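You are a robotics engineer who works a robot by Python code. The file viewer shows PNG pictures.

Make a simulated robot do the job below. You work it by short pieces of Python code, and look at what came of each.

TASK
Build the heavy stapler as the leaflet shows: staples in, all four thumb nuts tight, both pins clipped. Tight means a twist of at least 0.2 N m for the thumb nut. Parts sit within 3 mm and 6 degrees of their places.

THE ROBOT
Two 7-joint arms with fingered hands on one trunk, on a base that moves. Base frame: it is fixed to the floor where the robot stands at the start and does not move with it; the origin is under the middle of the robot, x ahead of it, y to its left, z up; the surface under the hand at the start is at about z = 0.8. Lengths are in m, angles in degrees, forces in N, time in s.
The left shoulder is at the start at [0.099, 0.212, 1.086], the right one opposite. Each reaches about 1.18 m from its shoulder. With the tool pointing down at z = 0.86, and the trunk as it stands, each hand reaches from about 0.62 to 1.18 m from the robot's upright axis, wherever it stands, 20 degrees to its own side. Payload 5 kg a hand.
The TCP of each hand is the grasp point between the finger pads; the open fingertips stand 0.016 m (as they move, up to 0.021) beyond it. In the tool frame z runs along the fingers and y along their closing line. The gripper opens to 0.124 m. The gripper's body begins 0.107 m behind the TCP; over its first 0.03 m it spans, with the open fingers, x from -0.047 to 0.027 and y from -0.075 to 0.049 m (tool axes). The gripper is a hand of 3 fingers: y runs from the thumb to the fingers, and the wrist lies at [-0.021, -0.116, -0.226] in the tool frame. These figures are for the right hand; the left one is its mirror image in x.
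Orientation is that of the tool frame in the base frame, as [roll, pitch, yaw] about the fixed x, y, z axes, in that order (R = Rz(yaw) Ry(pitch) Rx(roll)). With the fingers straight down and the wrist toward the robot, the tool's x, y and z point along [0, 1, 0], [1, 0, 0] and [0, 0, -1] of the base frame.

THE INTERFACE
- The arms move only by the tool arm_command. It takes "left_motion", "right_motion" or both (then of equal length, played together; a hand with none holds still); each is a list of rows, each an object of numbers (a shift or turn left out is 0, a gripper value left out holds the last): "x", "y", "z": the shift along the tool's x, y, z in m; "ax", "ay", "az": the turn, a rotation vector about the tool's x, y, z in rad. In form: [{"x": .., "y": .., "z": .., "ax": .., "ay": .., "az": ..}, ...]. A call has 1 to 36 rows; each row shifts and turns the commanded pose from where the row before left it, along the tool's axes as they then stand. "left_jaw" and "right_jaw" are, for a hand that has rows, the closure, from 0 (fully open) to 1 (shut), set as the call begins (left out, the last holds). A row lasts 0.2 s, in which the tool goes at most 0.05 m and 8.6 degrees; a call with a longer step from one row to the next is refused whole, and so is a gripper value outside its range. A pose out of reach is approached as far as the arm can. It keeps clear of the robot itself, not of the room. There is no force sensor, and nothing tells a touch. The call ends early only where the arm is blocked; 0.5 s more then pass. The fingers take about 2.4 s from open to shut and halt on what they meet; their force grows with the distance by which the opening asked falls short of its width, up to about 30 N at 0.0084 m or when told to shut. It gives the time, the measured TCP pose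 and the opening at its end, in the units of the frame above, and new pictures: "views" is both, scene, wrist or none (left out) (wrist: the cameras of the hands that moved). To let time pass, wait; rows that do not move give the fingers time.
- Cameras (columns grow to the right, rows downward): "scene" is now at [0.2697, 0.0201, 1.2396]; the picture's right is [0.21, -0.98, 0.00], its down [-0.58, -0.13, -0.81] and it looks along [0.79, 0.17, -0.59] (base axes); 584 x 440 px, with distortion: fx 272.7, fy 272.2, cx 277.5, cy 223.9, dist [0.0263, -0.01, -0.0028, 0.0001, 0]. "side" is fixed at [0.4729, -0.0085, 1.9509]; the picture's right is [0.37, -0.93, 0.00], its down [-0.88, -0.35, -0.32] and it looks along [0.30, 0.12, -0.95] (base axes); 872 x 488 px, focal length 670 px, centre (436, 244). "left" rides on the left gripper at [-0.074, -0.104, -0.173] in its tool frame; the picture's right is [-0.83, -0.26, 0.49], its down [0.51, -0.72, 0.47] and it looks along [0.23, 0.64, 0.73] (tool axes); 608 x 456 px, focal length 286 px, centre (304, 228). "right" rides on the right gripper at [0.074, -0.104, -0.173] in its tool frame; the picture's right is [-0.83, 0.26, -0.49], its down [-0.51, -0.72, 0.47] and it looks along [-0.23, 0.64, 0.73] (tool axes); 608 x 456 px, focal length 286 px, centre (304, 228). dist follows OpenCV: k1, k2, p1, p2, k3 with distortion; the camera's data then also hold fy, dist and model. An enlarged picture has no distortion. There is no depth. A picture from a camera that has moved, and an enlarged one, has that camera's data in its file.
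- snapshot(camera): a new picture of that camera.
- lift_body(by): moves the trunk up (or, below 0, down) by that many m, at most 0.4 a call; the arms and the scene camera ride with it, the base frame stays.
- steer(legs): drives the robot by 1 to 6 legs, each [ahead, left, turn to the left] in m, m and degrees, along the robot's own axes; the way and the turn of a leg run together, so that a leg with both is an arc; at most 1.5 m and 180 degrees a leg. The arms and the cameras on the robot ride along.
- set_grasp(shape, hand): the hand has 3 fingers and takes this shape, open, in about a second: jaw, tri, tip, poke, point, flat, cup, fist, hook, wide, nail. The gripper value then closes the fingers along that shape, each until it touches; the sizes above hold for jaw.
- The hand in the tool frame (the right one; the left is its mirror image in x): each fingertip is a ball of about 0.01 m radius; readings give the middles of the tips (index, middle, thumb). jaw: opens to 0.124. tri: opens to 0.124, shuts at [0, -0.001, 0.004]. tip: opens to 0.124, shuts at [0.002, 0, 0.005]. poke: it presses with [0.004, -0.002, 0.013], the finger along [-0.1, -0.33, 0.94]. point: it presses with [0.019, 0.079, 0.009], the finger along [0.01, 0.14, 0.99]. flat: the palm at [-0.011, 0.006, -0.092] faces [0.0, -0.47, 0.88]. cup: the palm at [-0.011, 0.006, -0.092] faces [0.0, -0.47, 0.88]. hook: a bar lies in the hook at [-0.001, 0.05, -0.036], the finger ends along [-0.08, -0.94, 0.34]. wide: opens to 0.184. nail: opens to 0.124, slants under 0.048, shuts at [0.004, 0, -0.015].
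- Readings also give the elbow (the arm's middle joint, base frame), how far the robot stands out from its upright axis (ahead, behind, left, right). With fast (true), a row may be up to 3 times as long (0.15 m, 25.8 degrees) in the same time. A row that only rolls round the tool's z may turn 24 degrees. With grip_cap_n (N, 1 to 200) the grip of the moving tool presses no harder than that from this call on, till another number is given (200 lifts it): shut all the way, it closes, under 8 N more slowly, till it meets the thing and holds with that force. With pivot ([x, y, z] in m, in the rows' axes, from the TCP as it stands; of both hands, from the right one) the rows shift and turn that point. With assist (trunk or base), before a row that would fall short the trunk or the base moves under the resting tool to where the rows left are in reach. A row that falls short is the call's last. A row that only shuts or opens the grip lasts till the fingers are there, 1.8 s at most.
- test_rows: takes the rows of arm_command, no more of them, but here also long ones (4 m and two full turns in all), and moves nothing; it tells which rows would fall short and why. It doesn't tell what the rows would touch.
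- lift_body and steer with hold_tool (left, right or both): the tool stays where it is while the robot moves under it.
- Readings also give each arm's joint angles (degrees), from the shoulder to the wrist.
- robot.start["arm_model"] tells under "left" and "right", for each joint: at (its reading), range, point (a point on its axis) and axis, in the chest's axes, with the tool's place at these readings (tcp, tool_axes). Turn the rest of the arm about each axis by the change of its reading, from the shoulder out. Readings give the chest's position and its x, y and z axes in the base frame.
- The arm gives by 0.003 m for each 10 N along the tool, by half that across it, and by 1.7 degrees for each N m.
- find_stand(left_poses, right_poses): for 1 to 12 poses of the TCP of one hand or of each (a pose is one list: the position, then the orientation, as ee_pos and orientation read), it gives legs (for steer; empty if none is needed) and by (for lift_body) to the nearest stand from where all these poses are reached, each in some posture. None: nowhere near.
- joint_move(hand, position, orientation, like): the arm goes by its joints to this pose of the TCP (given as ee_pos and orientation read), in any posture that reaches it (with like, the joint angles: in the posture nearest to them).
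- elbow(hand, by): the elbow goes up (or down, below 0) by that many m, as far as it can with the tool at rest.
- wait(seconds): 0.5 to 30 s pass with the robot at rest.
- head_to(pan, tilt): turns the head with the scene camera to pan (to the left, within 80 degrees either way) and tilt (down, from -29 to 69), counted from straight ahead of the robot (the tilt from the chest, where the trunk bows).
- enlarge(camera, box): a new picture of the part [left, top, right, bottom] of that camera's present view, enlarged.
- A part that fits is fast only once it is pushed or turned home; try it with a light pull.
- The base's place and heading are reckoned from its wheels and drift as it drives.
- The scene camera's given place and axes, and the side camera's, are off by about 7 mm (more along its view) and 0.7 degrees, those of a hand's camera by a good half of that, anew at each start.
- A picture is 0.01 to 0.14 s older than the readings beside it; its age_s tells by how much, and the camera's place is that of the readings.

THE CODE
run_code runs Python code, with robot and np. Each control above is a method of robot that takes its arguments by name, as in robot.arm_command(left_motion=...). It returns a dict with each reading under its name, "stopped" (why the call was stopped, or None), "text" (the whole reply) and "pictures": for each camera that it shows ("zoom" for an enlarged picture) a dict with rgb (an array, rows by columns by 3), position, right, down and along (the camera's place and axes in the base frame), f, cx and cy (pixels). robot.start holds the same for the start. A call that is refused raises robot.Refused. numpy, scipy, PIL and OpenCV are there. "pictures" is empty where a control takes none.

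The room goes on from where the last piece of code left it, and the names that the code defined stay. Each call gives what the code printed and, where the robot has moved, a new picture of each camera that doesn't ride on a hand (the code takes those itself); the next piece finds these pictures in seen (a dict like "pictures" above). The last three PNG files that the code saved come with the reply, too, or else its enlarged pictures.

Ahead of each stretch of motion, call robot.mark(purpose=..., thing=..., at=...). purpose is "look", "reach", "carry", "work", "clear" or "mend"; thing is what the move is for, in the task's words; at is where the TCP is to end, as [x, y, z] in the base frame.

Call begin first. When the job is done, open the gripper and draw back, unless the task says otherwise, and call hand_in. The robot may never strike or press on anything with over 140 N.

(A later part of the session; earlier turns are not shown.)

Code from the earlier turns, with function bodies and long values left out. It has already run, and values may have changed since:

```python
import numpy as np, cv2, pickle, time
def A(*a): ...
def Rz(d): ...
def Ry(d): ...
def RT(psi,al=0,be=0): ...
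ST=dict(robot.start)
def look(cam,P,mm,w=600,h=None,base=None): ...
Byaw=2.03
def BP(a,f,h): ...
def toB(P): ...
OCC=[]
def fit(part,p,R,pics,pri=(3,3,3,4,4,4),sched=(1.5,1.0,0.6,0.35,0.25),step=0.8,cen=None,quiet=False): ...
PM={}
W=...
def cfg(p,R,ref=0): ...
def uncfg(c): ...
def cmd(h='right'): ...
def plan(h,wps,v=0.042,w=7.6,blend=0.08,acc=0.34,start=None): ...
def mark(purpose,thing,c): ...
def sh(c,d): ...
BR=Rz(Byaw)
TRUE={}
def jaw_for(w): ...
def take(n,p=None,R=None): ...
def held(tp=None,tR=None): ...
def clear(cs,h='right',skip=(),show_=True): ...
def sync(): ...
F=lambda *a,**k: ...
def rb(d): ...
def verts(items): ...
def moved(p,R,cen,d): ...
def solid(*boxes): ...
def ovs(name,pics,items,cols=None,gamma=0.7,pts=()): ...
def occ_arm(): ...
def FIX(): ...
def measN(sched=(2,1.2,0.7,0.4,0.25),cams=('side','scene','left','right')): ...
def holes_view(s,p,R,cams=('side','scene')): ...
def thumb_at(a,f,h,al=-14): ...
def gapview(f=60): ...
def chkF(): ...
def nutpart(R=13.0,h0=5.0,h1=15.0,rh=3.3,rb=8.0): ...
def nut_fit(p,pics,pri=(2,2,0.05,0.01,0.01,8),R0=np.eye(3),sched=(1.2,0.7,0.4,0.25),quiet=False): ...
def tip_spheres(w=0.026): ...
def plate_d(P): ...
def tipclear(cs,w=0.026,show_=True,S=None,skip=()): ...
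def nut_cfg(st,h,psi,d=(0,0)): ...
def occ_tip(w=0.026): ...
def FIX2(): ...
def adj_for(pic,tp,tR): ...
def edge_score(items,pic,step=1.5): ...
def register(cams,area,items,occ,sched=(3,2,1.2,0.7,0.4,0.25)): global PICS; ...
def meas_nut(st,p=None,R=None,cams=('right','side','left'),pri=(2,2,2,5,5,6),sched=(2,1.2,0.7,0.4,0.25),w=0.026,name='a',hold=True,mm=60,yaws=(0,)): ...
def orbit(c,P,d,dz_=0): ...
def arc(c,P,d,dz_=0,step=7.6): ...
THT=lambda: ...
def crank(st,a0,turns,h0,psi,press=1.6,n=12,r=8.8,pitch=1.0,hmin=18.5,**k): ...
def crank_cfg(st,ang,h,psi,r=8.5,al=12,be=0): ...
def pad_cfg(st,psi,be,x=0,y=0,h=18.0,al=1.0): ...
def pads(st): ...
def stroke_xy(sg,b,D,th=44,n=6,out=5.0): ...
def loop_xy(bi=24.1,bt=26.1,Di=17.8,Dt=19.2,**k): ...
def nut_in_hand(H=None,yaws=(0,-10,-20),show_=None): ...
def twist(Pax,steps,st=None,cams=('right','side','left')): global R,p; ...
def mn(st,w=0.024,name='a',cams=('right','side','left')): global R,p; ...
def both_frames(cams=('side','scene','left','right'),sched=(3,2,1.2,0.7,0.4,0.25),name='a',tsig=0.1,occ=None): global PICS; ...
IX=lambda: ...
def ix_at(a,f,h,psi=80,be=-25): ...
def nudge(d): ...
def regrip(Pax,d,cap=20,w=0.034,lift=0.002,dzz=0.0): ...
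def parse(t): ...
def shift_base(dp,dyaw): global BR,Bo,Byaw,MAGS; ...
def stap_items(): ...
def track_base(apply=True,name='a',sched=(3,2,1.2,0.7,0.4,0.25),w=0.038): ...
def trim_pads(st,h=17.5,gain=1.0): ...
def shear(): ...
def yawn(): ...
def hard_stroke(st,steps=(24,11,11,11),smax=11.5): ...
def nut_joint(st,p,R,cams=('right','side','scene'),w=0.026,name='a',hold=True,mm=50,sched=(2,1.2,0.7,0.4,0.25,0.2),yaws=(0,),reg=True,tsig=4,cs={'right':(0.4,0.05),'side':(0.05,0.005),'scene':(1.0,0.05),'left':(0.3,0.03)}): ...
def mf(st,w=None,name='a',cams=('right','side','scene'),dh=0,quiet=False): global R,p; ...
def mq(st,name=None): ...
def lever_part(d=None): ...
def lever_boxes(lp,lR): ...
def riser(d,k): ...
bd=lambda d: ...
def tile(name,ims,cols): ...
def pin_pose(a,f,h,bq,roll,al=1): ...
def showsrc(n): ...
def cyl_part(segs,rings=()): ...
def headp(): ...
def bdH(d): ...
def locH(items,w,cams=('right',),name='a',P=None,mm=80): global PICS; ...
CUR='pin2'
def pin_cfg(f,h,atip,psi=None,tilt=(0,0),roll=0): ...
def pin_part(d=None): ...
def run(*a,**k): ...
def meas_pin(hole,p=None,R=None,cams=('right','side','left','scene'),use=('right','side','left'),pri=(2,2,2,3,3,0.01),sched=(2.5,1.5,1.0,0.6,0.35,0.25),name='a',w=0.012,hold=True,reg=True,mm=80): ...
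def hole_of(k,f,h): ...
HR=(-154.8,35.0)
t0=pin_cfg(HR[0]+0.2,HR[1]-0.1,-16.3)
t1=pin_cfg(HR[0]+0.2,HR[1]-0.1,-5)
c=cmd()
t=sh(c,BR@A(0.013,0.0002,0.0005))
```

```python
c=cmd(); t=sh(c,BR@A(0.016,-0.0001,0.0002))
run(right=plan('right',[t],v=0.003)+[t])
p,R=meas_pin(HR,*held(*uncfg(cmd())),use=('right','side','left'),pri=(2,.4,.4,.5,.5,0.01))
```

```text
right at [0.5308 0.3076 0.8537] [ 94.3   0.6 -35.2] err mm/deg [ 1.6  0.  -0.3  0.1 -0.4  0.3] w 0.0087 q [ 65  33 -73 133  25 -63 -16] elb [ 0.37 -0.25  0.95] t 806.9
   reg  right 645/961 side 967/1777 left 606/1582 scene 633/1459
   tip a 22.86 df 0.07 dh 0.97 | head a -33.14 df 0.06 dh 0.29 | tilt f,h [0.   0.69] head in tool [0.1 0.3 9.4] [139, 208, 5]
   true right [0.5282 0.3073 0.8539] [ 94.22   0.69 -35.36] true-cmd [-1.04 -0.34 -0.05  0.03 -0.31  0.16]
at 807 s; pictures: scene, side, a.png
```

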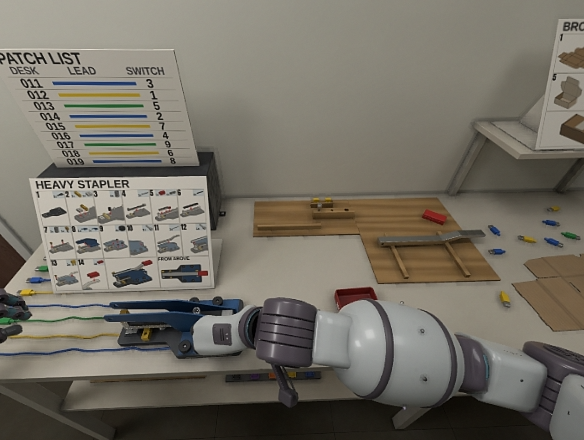

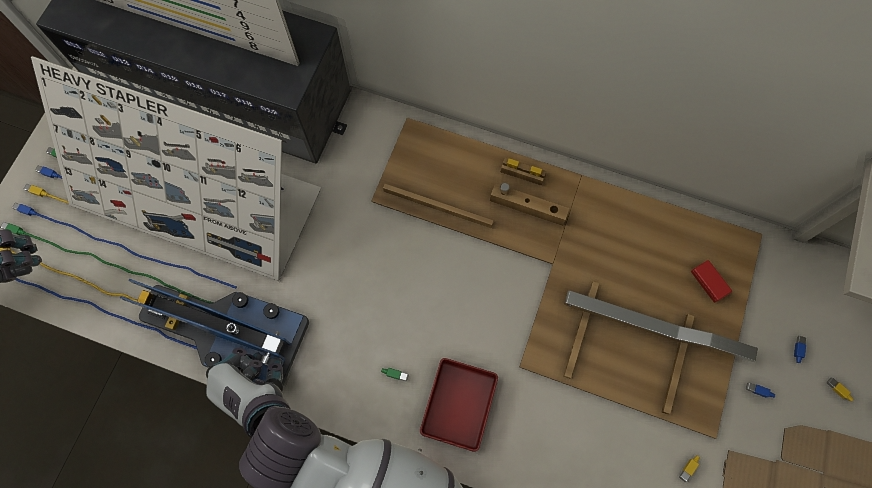

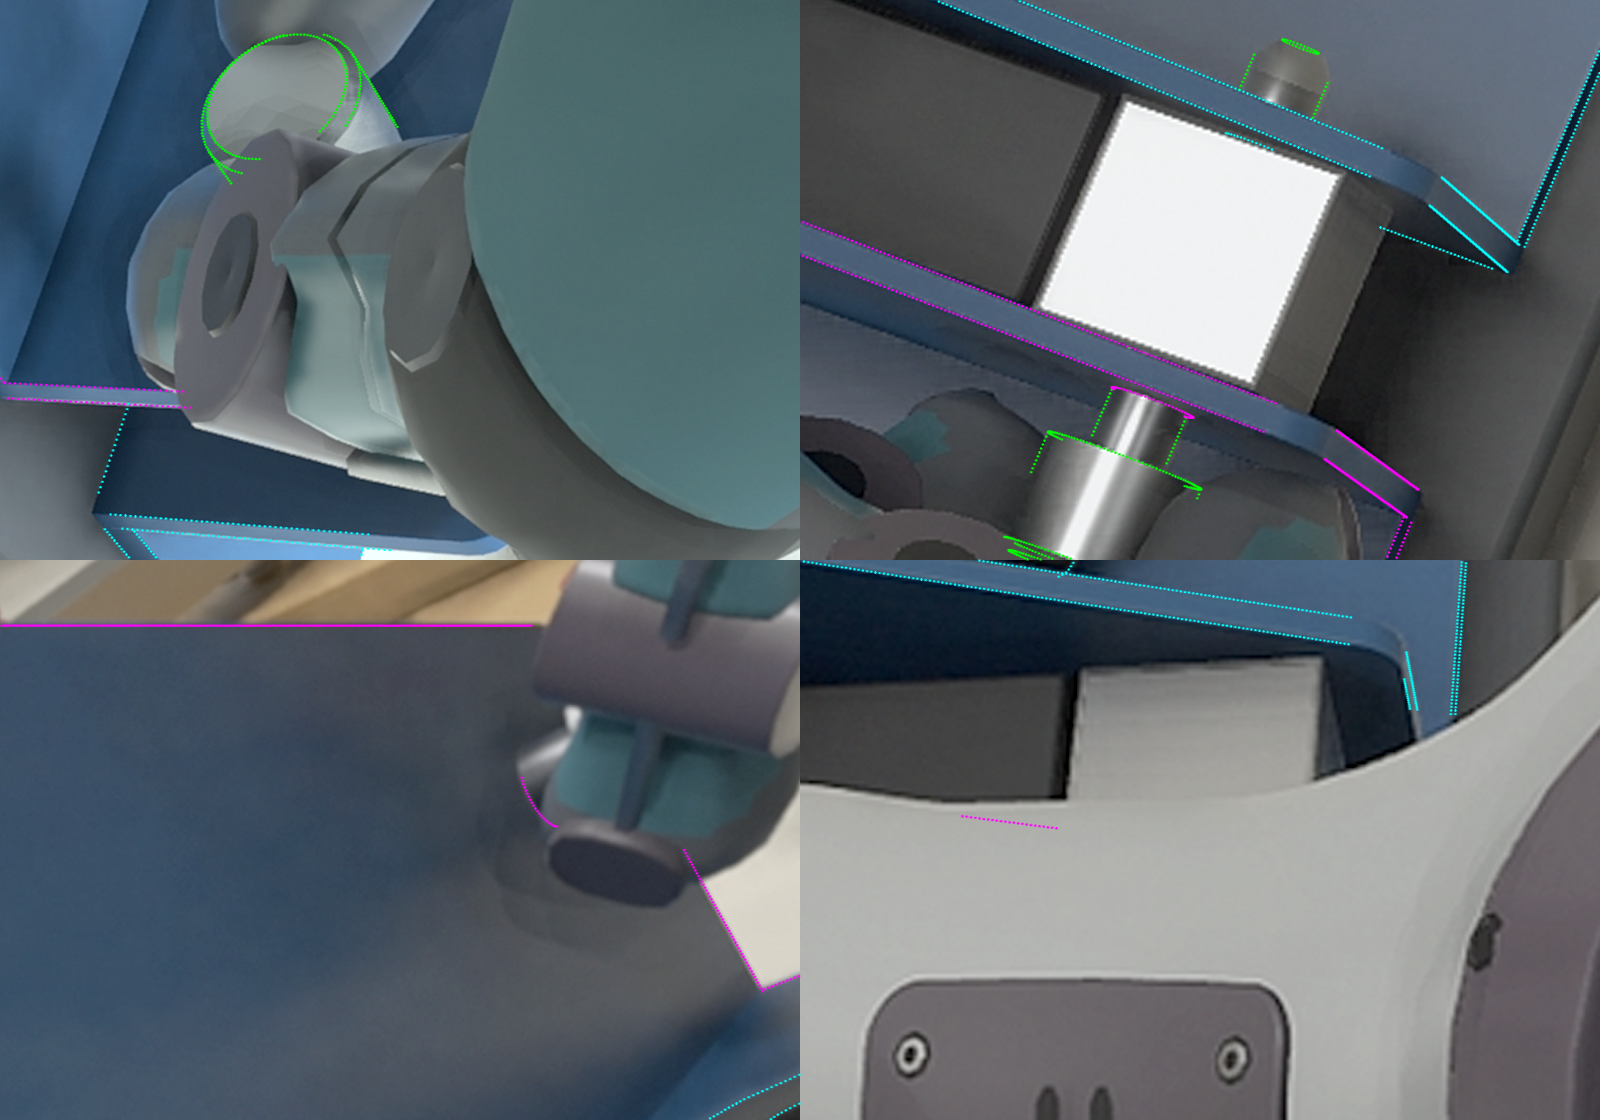

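```python
sync(); c=cmd(); tR=uncfg(c)[1]
def ix_cfg(a,f,h,w=0.021,tR=None,psi=92):
    tR=uncfg(cmd())[1] if tR is None else tR
    return cfg(BP(a,f,h)-tR@A(0.001,w/2+0.0095,0.0085),tR,psi)
b0=sh(c,BR@A(-0.019,0,0)); b1=ix_cfg(-47,HR[0],HR[1]+0.5); b2=ix_cfg(-36.0,HR[0],HR[1]+0.5)
cs=[c]*2+plan('right',[b0,b1,b2],v=[0.012,0.012,0.003],blend=0.004)+[b2]
tipclear(cs,0.021); clear(cs)
mark('work','pin',b2); run(right=cs,rj=jaw_for(0.021),cap=12)
p,R=meas_pin(HR,BP(-27.5,*HR),R,use=('side','right'),pri=(3,.2,.2,.3,.3,0.01),hold=False,w=0.021)
print(np.round(toB(TRUE['right'][0]+TRUE['right'][1]@A(0.001,0.020,0.0085))-A(0,*HR),1))
```

```text
tipclear {'plates': (0.9, 'th tip', 0), 'leaflet': (141.0, 'ix tip', 0), 'flange': (21.5, 'ix tip', 10), 'pinholder': (453.4, 'th tip', 9), 'clips': (518.5, 'th tip', 9), 'wall': (535.8, 'th tip', 0), 'pin1': (467.0, 'th tip', 10), 'nutB': (7.6, 'ix tip', 3), 'nutC': (39.3, 'ix dip', 2), 'nutA': (62.6, 'ix tip', 1), 'nutD': (82.4, 'ix tip', 0)}
   clear {'table': (0.076, 'hand7', 0), 'magazine': (0.004, 'tip', 0), 'frameFseat': (0.026, 'tip', 1), 'frameNseat': (-0.001, 'tip', 1)} q [ 64  36 -73 135  25 -62 -16] ikerr 0.0
right at [0.5205 0.2886 0.8531] [ 94.9   0.6 -35. ] err mm/deg [-1.6  1.2 -0.4  0.7 -0.1  0.3] w 0.0219 q [ 64  36 -73 134  26 -61 -17] elb [ 0.36 -0.27  0.96] t 810.4
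   reg  right 350/801 side 515/1912 left 640/1617 scene 761/1595
   tip a 25.20 df -0.04 dh 0.50 | head a -30.79 df -0.04 dh -0.73 | tilt f,h [0.   1.26] head in tool [-10.4  16.8  15.8] [255, 155]
   true right [0.52   0.2897 0.8521] [ 95.15   0.96 -34.29] true-cmd [-2.11  2.35 -1.5   0.92  0.27  1.07]
[-38.5   2.5  -1. ]
at 810 s; pictures: scene, side, a.png
```

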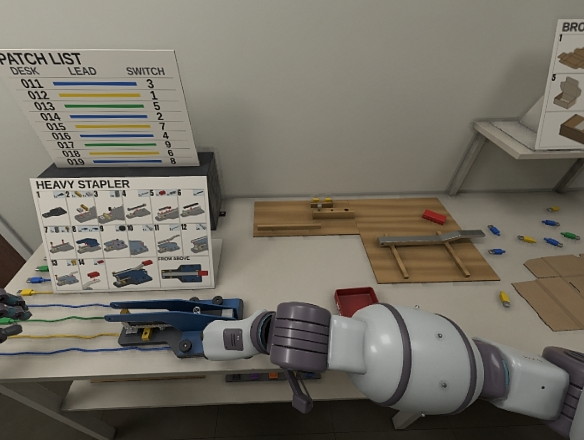

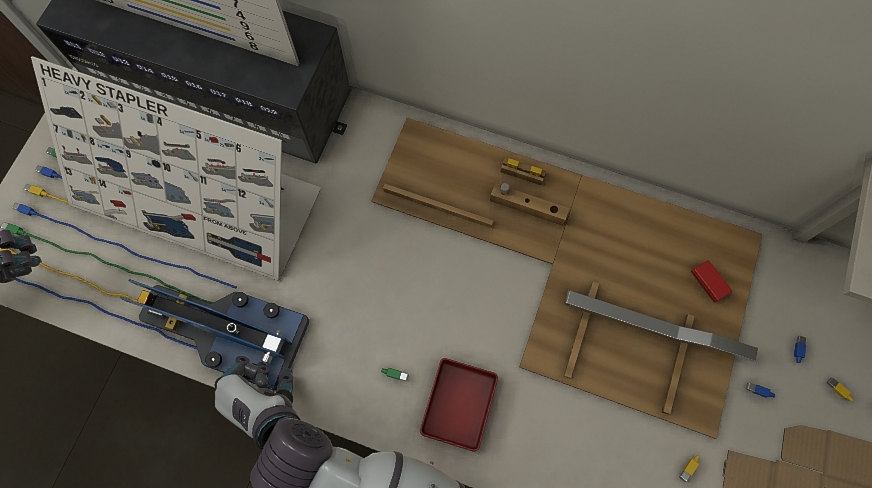

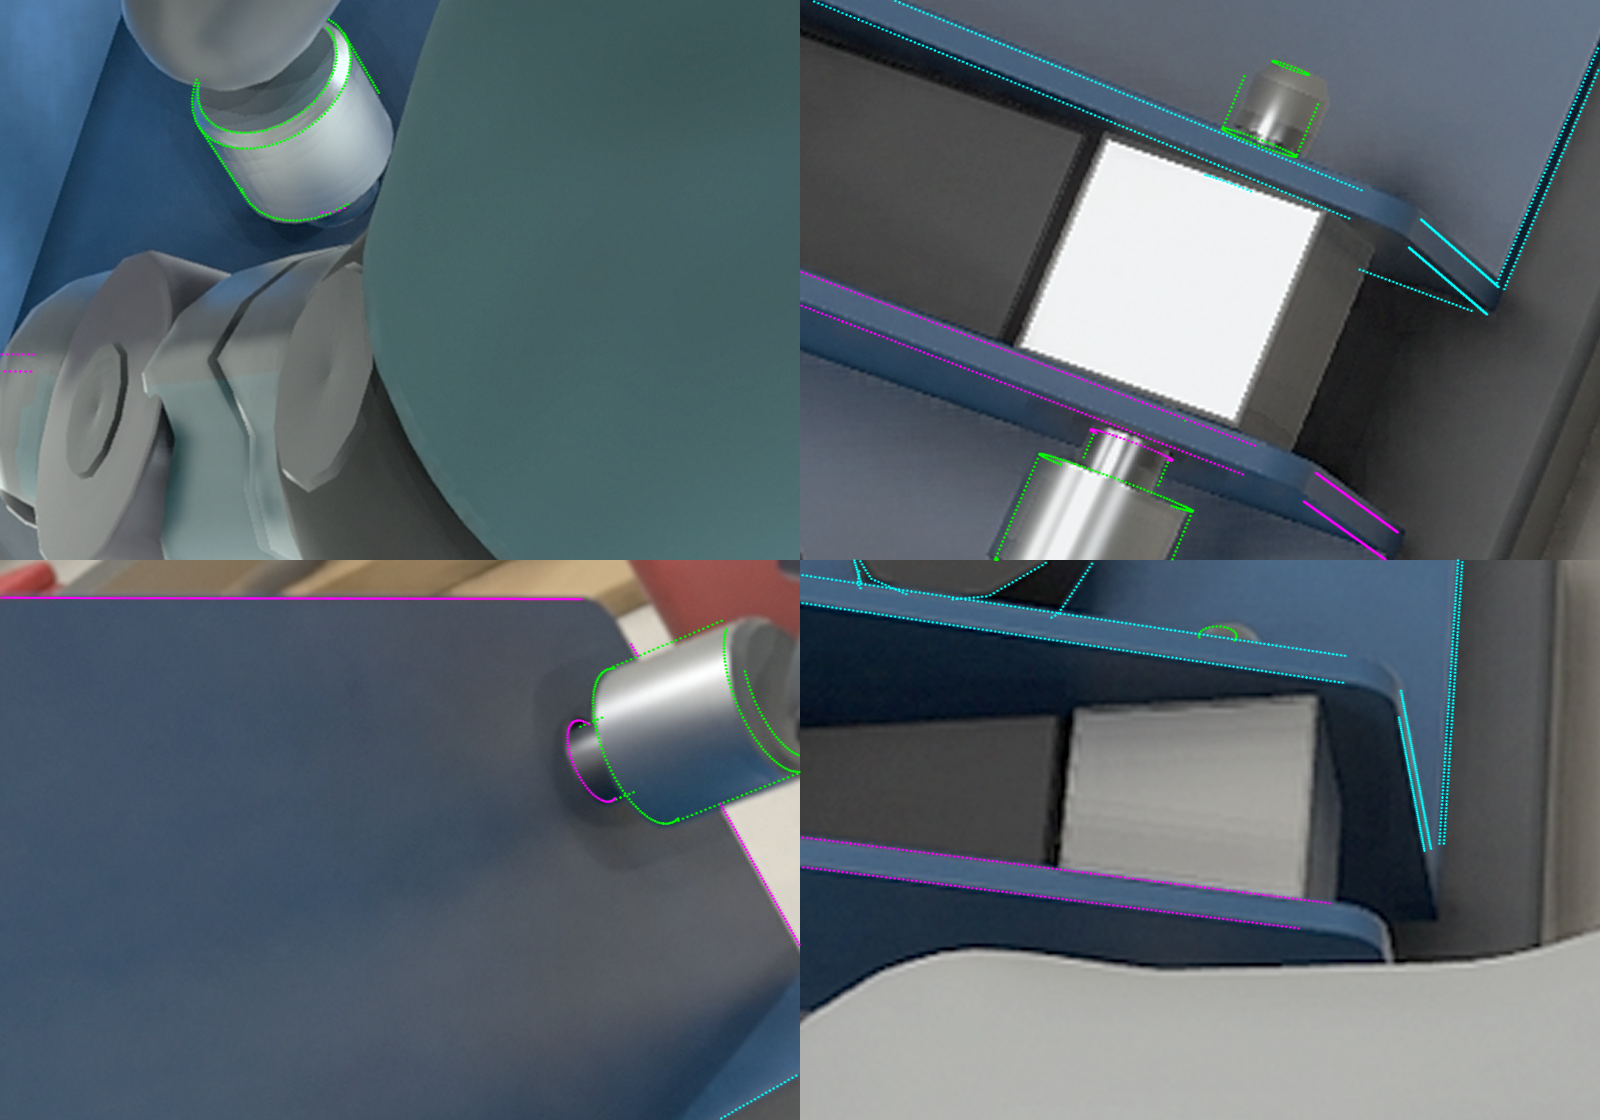

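```python
print(np.round(np.array(ST['right_fingertips'])*1e3,1).tolist())
o=track_base(apply=True,name=None,w=0.021)
both_frames(cams=('side','scene','left','right'),name=None)
print(hole_of('N',-155.3,35.1),hole_of('F',-155.3,35.1))
p,R=meas_pin(HR,BP(-31,*HR),BR@Ry(90),use=('side','right','left','scene'),pri=(2,1,1,2,2,0.01),hold=False,w=0.021,reg=False,name=None)
items=[(PM['pin'],p,R)]+FIX2()[:2]
ovs('a',[look('side',BP(0,*HR),75,800,900),look('side',BP(17,*HR),30,800,900)],items)
ovs('b',[look('scene',BP(12,*HR),45,800,700),look('left',BP(-20,*HR),45,800,700)],items)
```

```text
[[2.3, 20.4, 5.7], [-12.9, -5.0, -57.5], [-0.6, -21.9, 4.3]]
  n 2978 inl 0.75 {'x': '0.33~0.03', 'y': '-0.09~0.04', 'r': '0.39~0.01'}
  cams [[-0.0, 0.0, 0.0, 0.0, -0.0, 0.0]]
   score (np.float32(1402.4105), np.int64(1882))
  n 5891 inl 0.74 {'xN': '-0.29~0.06', 'yN': '0.34~0.07', 'zN': '-0.11~0.05', 'tN': '-0.03~0.04', 'rN': '0.26~0.02', 'xF': '0.23~0.06', 'yF': '0.55~0.06', 'zF': '-0.12~0.06', 'tF': '0.03~0.04', 'rF': '-0.55~0.02'}
  cams [[-0.03, 0.03, -0.03, -0.0, -0.0, 0.01], [0.28, -0.75, -0.5, 0.09, -0.09, -0.25], [1.32, -0.74, -1.17, -0.19, -0.24, -0.08], [1.17, 0.28, -0.17, 0.17, -0.17, -0.47]]
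   hole -65 [-0.4   0.16 -0.13]
   hole -123 [-0.14  0.16 -0.13]
   heel [-12.52 -49.55  -0.11] [ -11.95 -174.55   -0.11] nose [-13.17  83.45  77.89]
   hole -65 [ 0.53  0.14 -0.14]
   hole -123 [-0.02  0.14 -0.15]
   heel [ 13.03 -49.36  -0.12] [  11.83 -174.36   -0.12] nose [14.34 83.63 77.88]
[ -13.56 -154.86   34.99] [  13.54 -154.68   34.98]
   tip a 24.47 df 1.03 dh 0.98 | head a -31.49 df 1.04 dh -1.05 | tilt f,h [-0.01  2.08] head in tool [-7.5 19.8 17.1] [245, 69, 111, 29]
   true right [0.5221 0.2878 0.8544] [ 94.61   0.35 -35.5 ] true-cmd [ 0.01  0.52  0.83  0.38 -0.34 -0.14]
at 810 s; pictures: a.png, b.png
```

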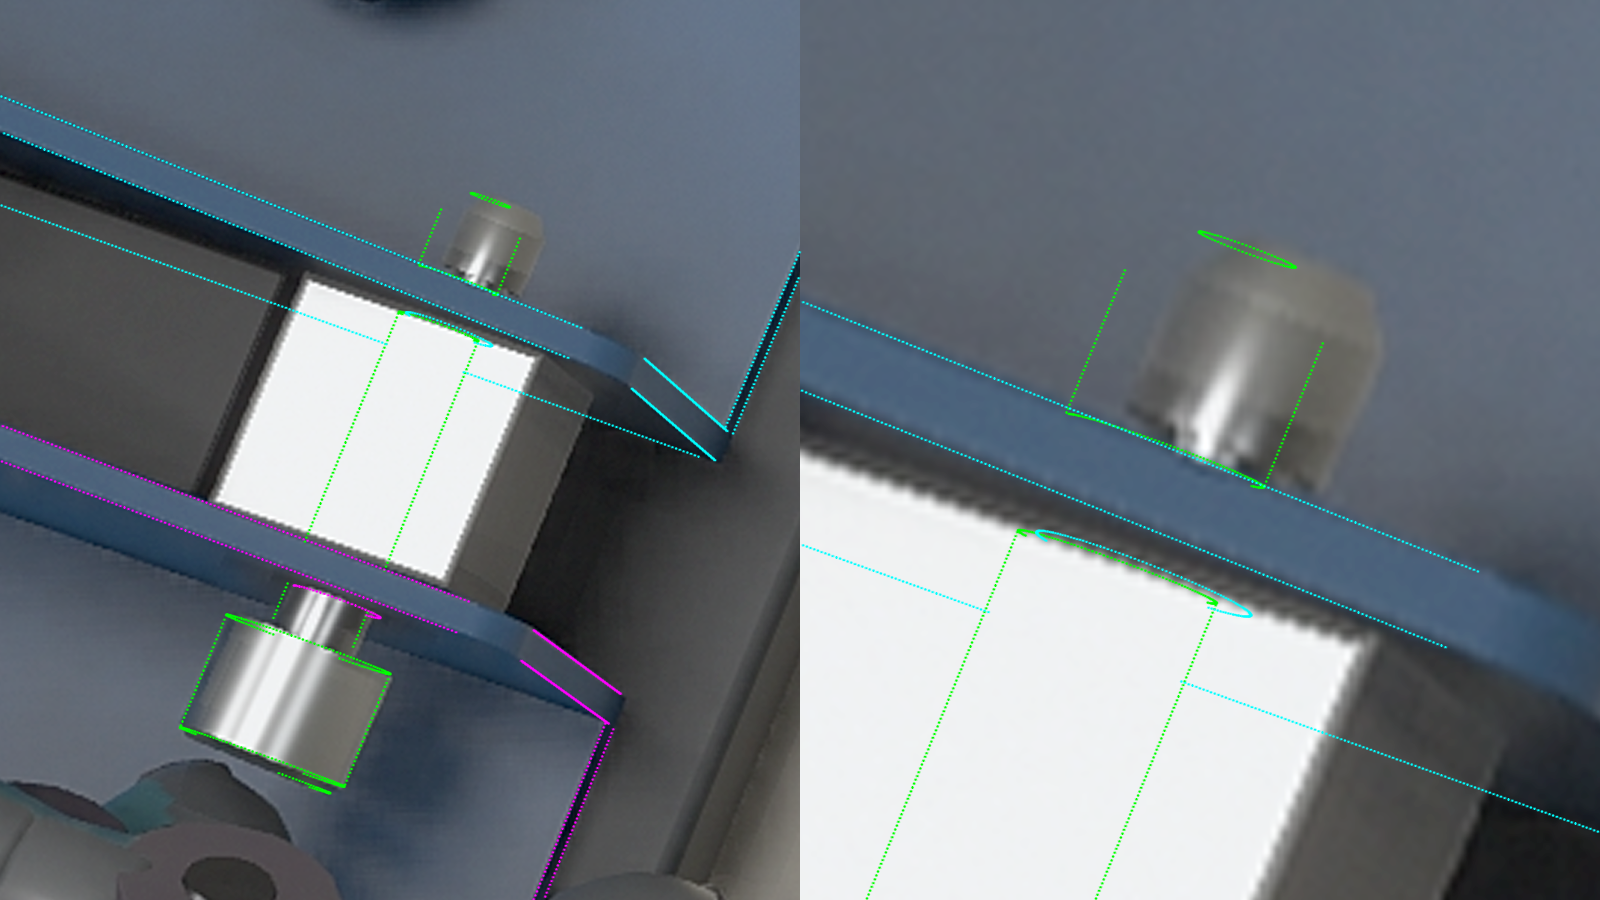

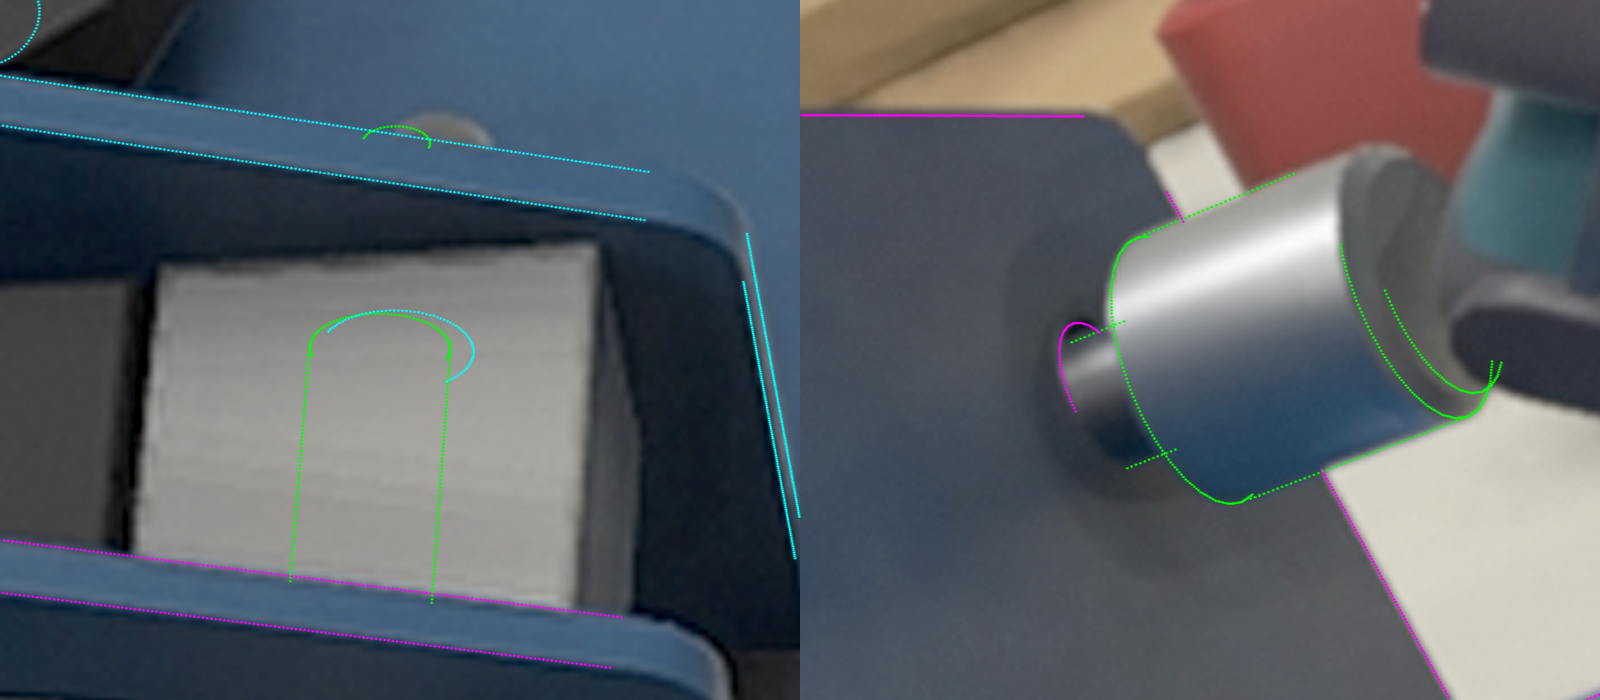

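```python
meas_pin.__defaults__=tuple((2,2,2,0.01,3,3) if d==(2,2,2,3,3,0.01) else d for d in meas_pin.__defaults__)
p,R=meas_pin(HR,BP(-31.5,HR[0]+1,HR[1]-1),BR@Rz(-2)@Ry(88),use=('side','right','left','scene'),pri=(2,1,1,0.01,2,2),hold=False,w=0.021,reg=False,name=None,sched=(1.2,0.8,0.5,0.3,0.2))
items=[(PM['pin'],p,R)]+FIX2()[:2]
ovs('a',[look('side',BP(0,*HR),75,800,900),look('left',BP(-20,*HR),45,800,900)],items)
for a in(-15,-12,12,15): print(a,np.round(toB(p+R@A(0,0,(a+31.5)*1e-3))-A(0,*HR),2))
```

```text
tip a 24.48 df -1.24 dh 1.43 | head a -31.42 df 1.19 dh -1.07 | tilt f,h [-2.49  2.56] head in tool [-7.6 19.7 17.1] [392, 83, 145, 27]
   true right [0.5221 0.2878 0.8544] [ 94.61   0.35 -35.5 ] true-cmd [ 0.01  0.52  0.83  0.38 -0.34 -0.14]
-15 [-14.95   0.47  -0.33]
-12 [-11.95   0.34  -0.2 ]
12 [12.   -0.7   0.88]
15 [14.99 -0.83  1.01]
at 810 s; pictures: a.png
```

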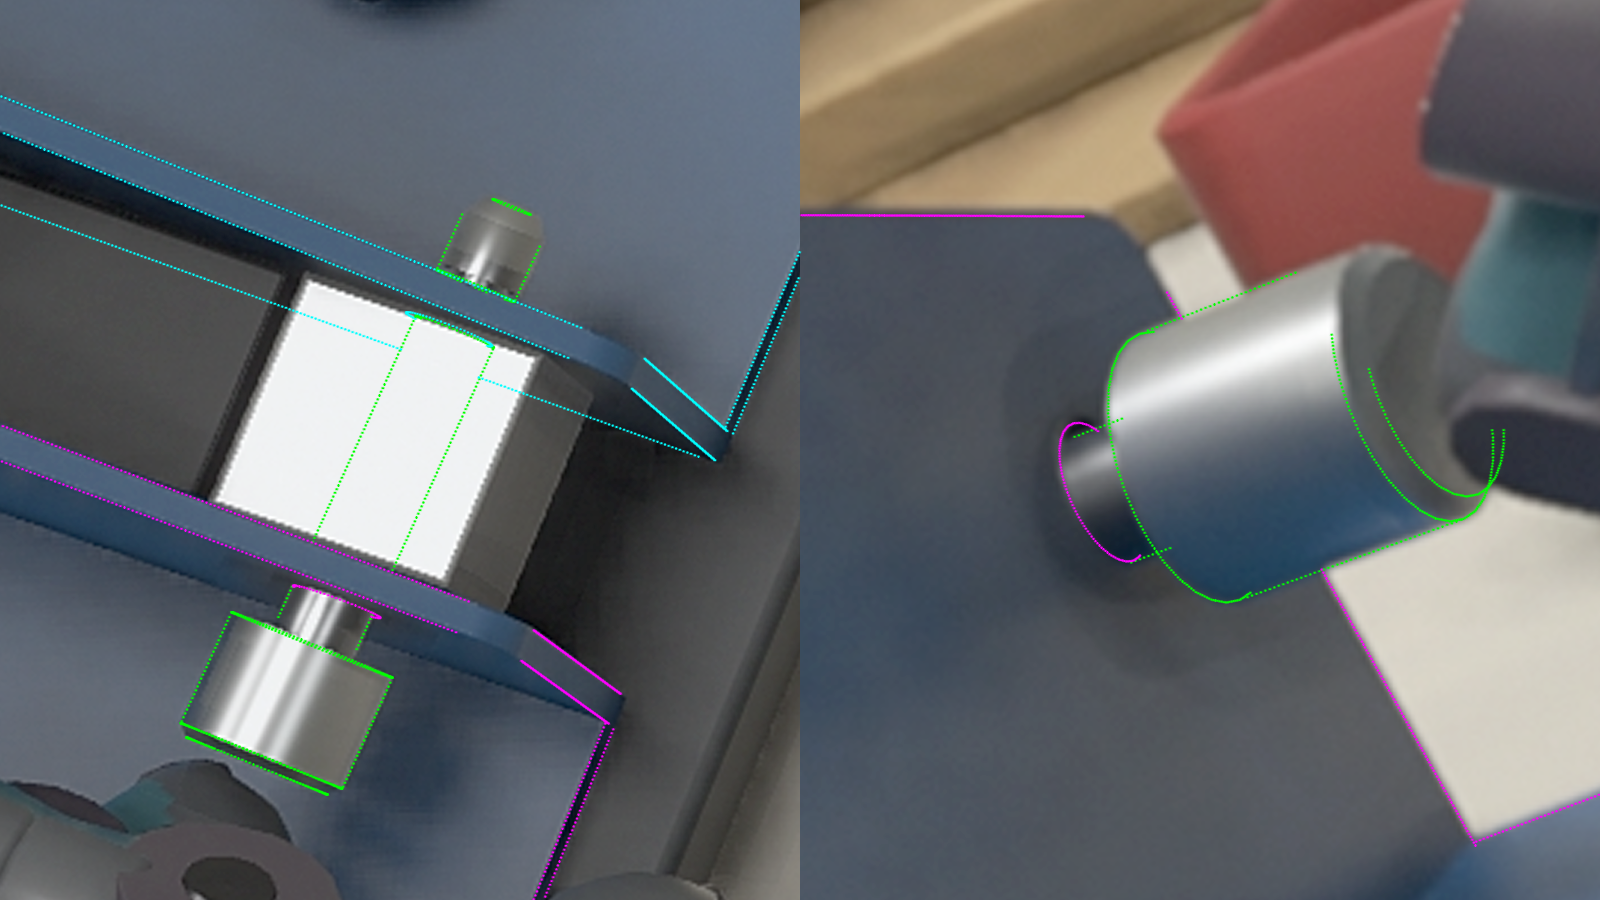

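```python
W['pin2']=(p,R); sync(); c=cmd(); tR=RT(Byaw+90,0.7,-35)
def pc(a,df,dh): return cfg(BP(a,HR[0]+df,HR[1]+dh)-tR@A(0.0001,0.0002,0.0092),tR,92)
g=pc(-28.3,0.8,-0.6)
cs=plan('right',[sh(c,BR@A(-0.008,0,0)),pc(-47,0.8,-0.6),g],v=[0.008,0.012,0.008],blend=0.004)
tipclear(cs,0.021); mark('mend','pin',g); run(right=cs+[g])
p,R=meas_pin(HR,p,R,use=('side','right','left'),pri=(1,1,1,0.01,2,2),hold=False,w=0.021,sched=(1.2,0.8,0.5,0.3,0.2))
print('pads',np.round(toB(TRUE['right'][0]+TRUE['right'][1]@A(0.0001,0.0002,0.0092))-A(0,*HR),1))
```

```text
tipclear {'plates': (2.6, 'th tip', 5), 'leaflet': (139.8, 'ix tip', 5), 'flange': (20.7, 'ix tip', 5), 'pinholder': (457.0, 'th tip', 5), 'clips': (521.2, 'th tip', 5), 'wall': (536.0, 'th tip', 5), 'pin1': (471.2, 'th tip', 5), 'nutB': (6.6, 'ix tip', 3), 'nutC': (38.1, 'ix dip', 3), 'nutA': (61.4, 'ix tip', 5), 'nutD': (81.2, 'ix tip', 5)}
right at [0.5339 0.3081 0.8503] [ 92.2   1.1 -35.1] err mm/deg [ 5.4  0.1 -2.5 -0.5  0.4 -0.1] w 0.0231 q [ 64  33 -73 132  23 -63 -15] elb [ 0.37 -0.24  0.95] t 812.0
   reg  right 589/979 side 993/1755 left 582/1583 scene 640/1454
   tip a 24.67 df -1.95 dh 1.09 | head a -31.19 df 1.39 dh -0.85 | tilt f,h [-3.43  1.98] head in tool [-2.5  0.3  8.7] [364, 178, 1]
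   true right [0.5297 0.3082 0.8509] [ 92.2   1.2 -35.1] true-cmd [ 1.19  0.19 -1.93 -0.53  0.5  -0.1 ]
pads [-27.1   1.   -2.5]
at 812 s; pictures: scene, side, a.png
```

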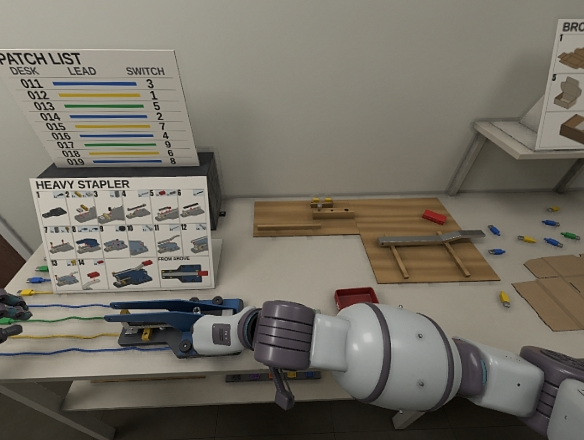

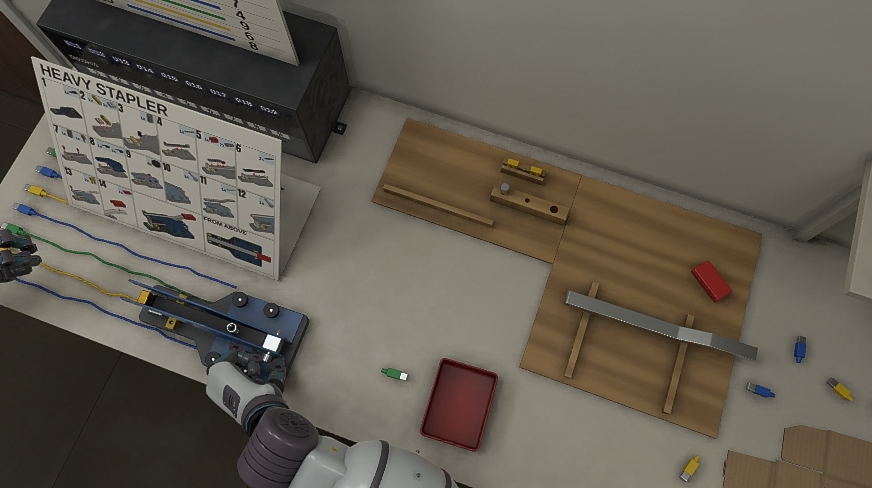

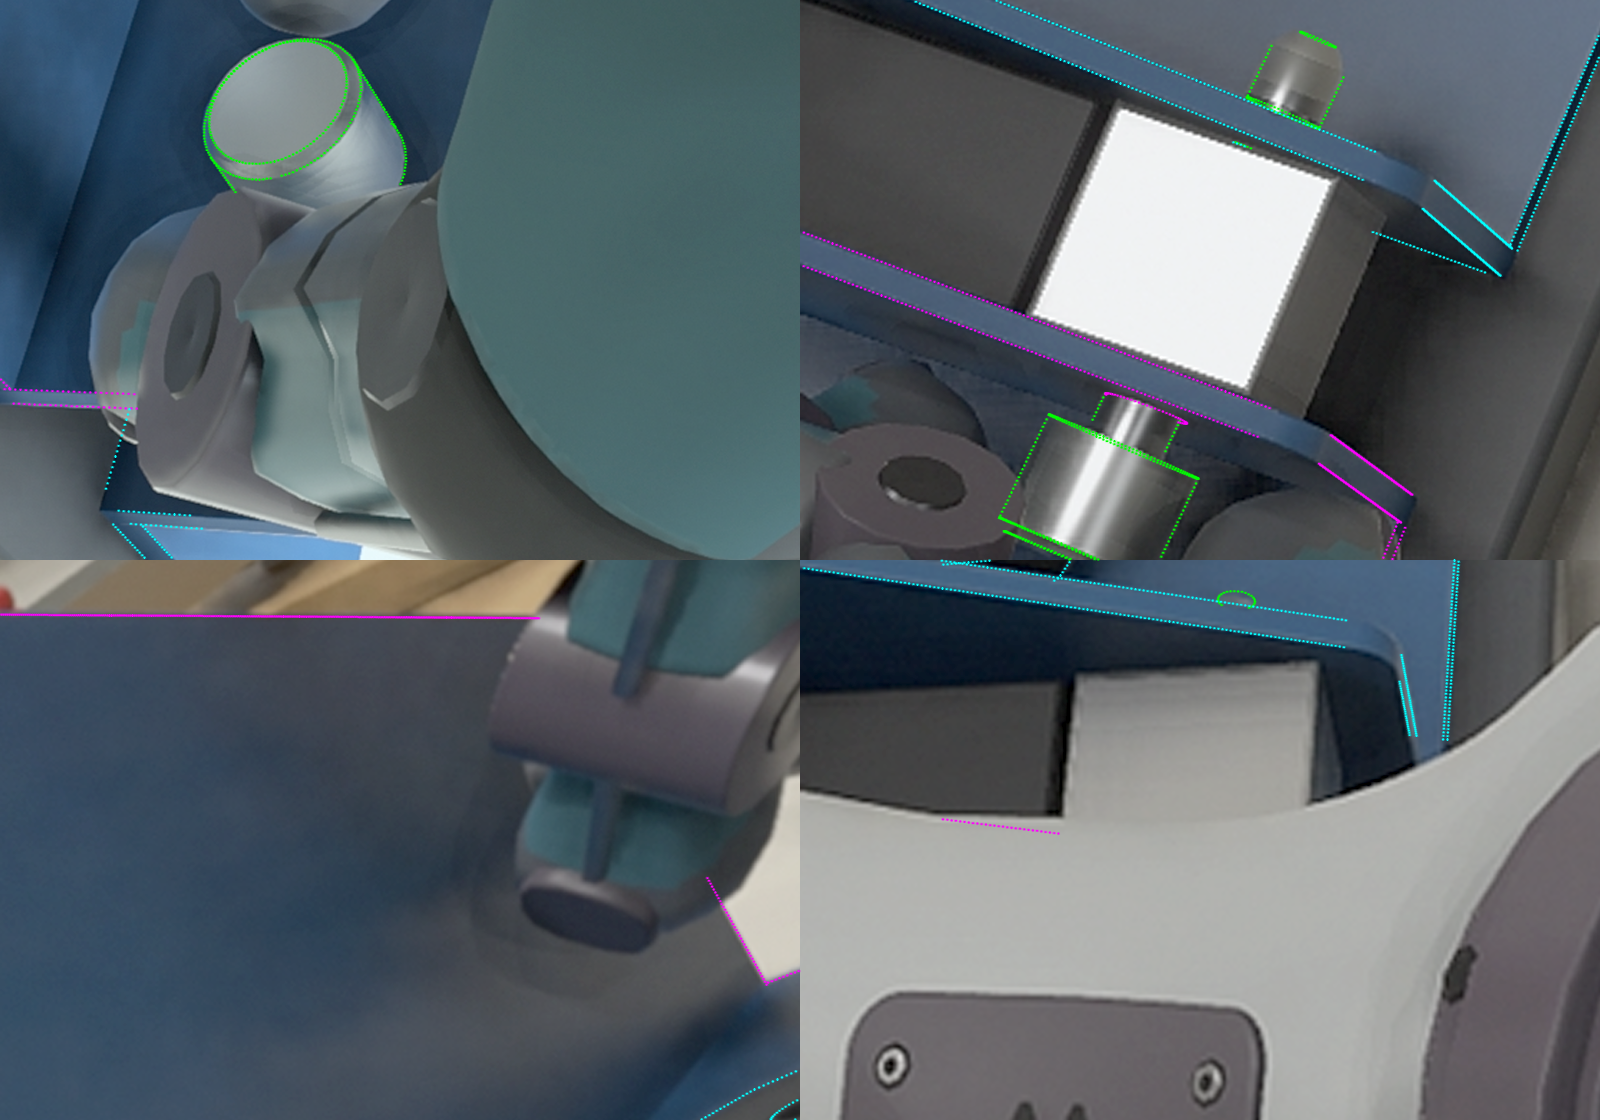

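```python
c=sh(cmd(),BR@A(-0.0014,-0.0009,0.0021))
run(right=[c]*4,rj=1.0,cap=12)
def pin_rep():
    for a in(-13.5,12): 
        s=(a-toB(p)[0])*1e-3; print('   at',a,np.round(toB(p+R@A(0,0,s))-A(0,*HOLE),2),end='')
    print('   pads',np.round(toB(TRUE['right'][0]+TRUE['right'][1]@A(0.0001,0.0002,0.0092))-A(0,*HOLE),1))
HOLE=HR
p,R=meas_pin(HR,p,R,use=('side','right'),pri=(1,1,1,0.01,2,2),w=0.012,sched=(1.5,1.2,0.8,0.5,0.3,0.2)); pin_rep()
```

```text
right at [0.5306 0.306  0.8534] [ 92.2   1.1 -35.1] err mm/deg [ 3.4 -1.  -1.5 -0.5  0.4 -0.1] w 0.0126 q [ 64  33 -73 133  23 -63 -15] elb [ 0.37 -0.25  0.95] t 813.3
   reg  right 621/1021 side 976/1766 left 593/1592 scene 636/1454
   tip a 24.28 df -2.30 dh 1.06 | head a -31.55 df 1.43 dh -1.01 | tilt f,h [-3.82  2.12] head in tool [-2.1  1.5 11.7] [230, 104]
   true right [0.5281 0.3069 0.8533] [ 92.19   1.22 -35.13] true-cmd [ 0.85 -0.15 -1.58 -0.53  0.52 -0.13]
   at -13.5 [-13.55   0.23  -0.34]   at 12 [11.87 -1.47  0.6 ]   pads [-28.8  -0.3  -0.1]
at 813 s; pictures: scene, side, a.png
```

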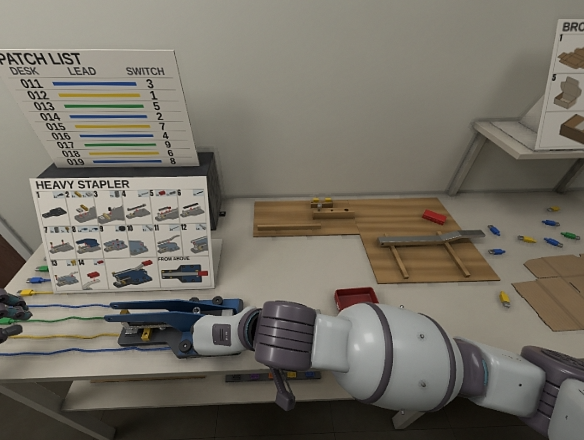

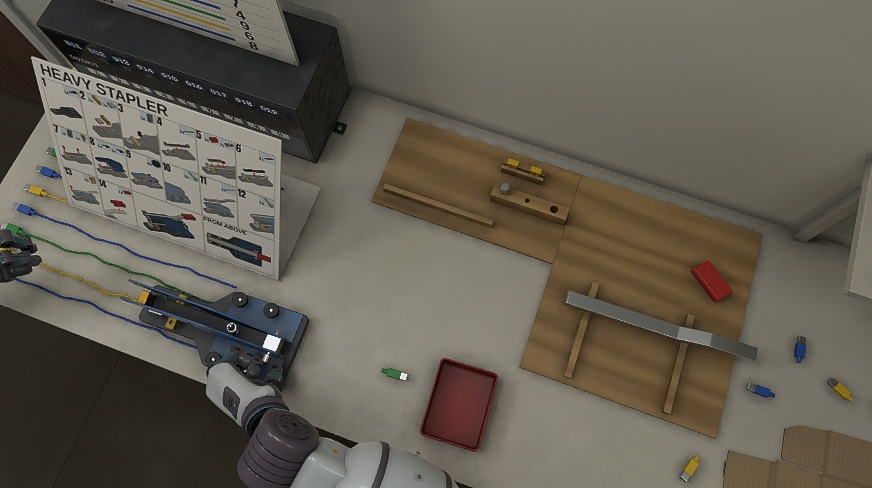

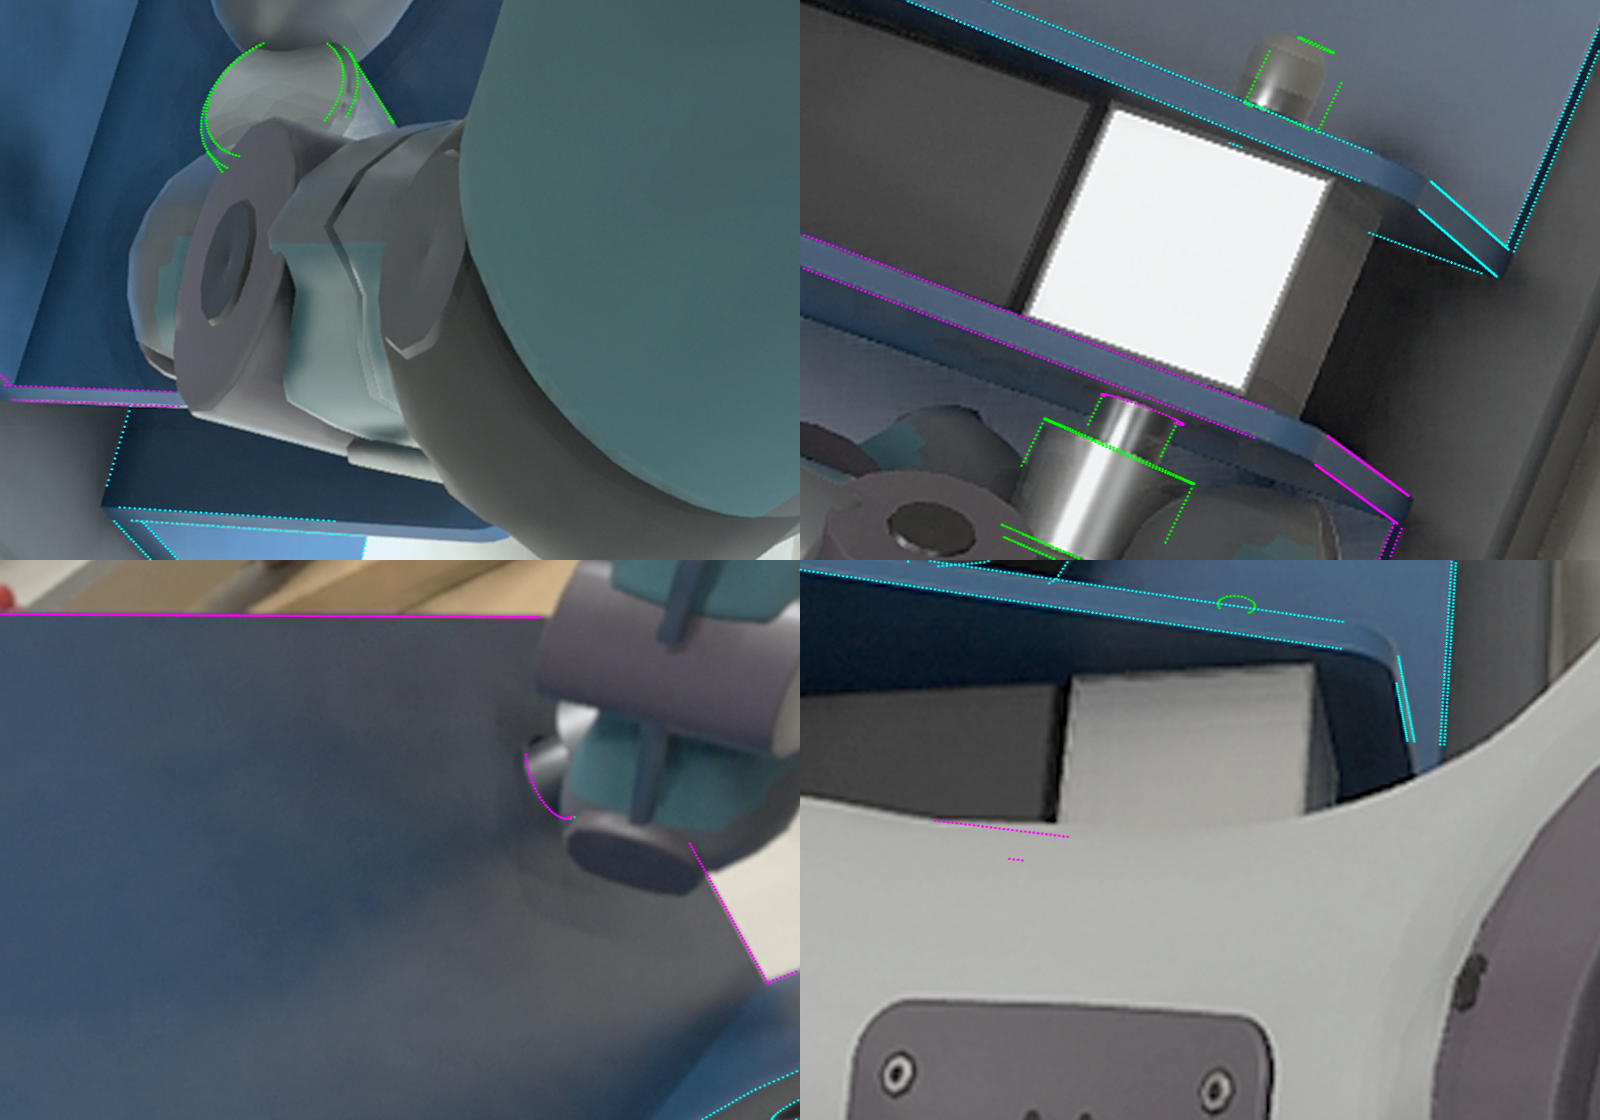

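```python
src='''
def pin_in(hole,a0,use=('side','right','left','scene'),name='a',w=0.012,hold=True,reg=False):
    """pin that is already through the near plate: several starting tilts"""
    global p,R
    f0,h0=hole
    if reg: register(('right','side','left','scene'),[BP(a,f,h) for a in(-75,30) for f in((-180,-50) if f0<0 else(-30,95)) for h in(0,90)],stap_items(),lambda:occ_tip(w))
    else: occ_tip(w)
    OCC[:]=[(c,r*(0.85 if r<0.0108 else 1)) for c,r in OCC]; o0=list(OCC)
    OCC.extend([(BP(a,f0,h0),0.0058) for a in np.arange(-11,13,3.)])
    NP=[look(c,BP(a0+28,f0,h0),80,900) for c in use]; out=[]
    for tf in(-2,0,2):
        for th in(-1.5,1.5):
            R0=BR@Rz(tf)@Ry(90-th); p0=BP(-13.5,f0,h0)-R0@A(0,0,(-13.5-a0)*1e-3)
            p1,R1=fit(PM['pin'],p0,R0,NP,pri=(1.5,.35,.35,0.01,2,2),sched=(1.0,0.7,0.45,0.3,0.2),cen=(0,0,-13.5-a0),step=0.4,quiet=True)
            out.append((sum(float(edge_score([(PM['pin'],p1,R1)],q,0.5)[0]) for q in NP),p1,R1))
    OCC[:]=o0; out.sort(key=lambda x:-x[0])
    for sc,p1,R1 in out[:3]: print('   sc %.0f'%sc,'head',np.round(toB(p1)-A(0,f0,h0),2),'far plate',np.round(toB(p1+R1@A(0,0,(12.5-toB(p1)[0])*1e-3))-A(0,f0,h0),2)[1:],'tip a %.1f'%toB(p1+R1@A(0,0,0.056))[0])
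    _,p,R=out[0]; W[CUR]=(p,R)
    if hold: take(CUR,p,R)
    print('   pads',np.round(toB(TRUE['right'][0]+TRUE['right'][1]@A(0.0001,0.0002,0.0092))-A(0,f0,h0),1),'t-c',np.round((TRUE['right'][0]-cmd()[:3])@BR*1e3,1))
    if name: ovs(name,[look('side',BP(0,f0,h0),75,530,700),look('right',BP(-22,f0,h0),45,530,700),look('left',BP(-15,f0,h0),45,530,700)],[(PM['pin'],p,R)]+FIX2()[:2],cols=3)
'''
open('mylib17.py','a').write(src); exec(src)
pin_in(HR,-31.5)
```

```text
sc 352 head [-31.57   1.22  -1.  ] far plate [-0.07  1.18] tip a 24.3
   sc 350 head [-31.55   1.29  -1.01] far plate [-0.4   1.13] tip a 24.3
   sc 339 head [-31.54   1.38  -1.03] far plate [-0.73  1.05] tip a 24.3
   pads [-28.8  -0.3  -0.1] t-c [ 0.8 -0.2 -1.6]
at 813 s; pictures: a.png
```

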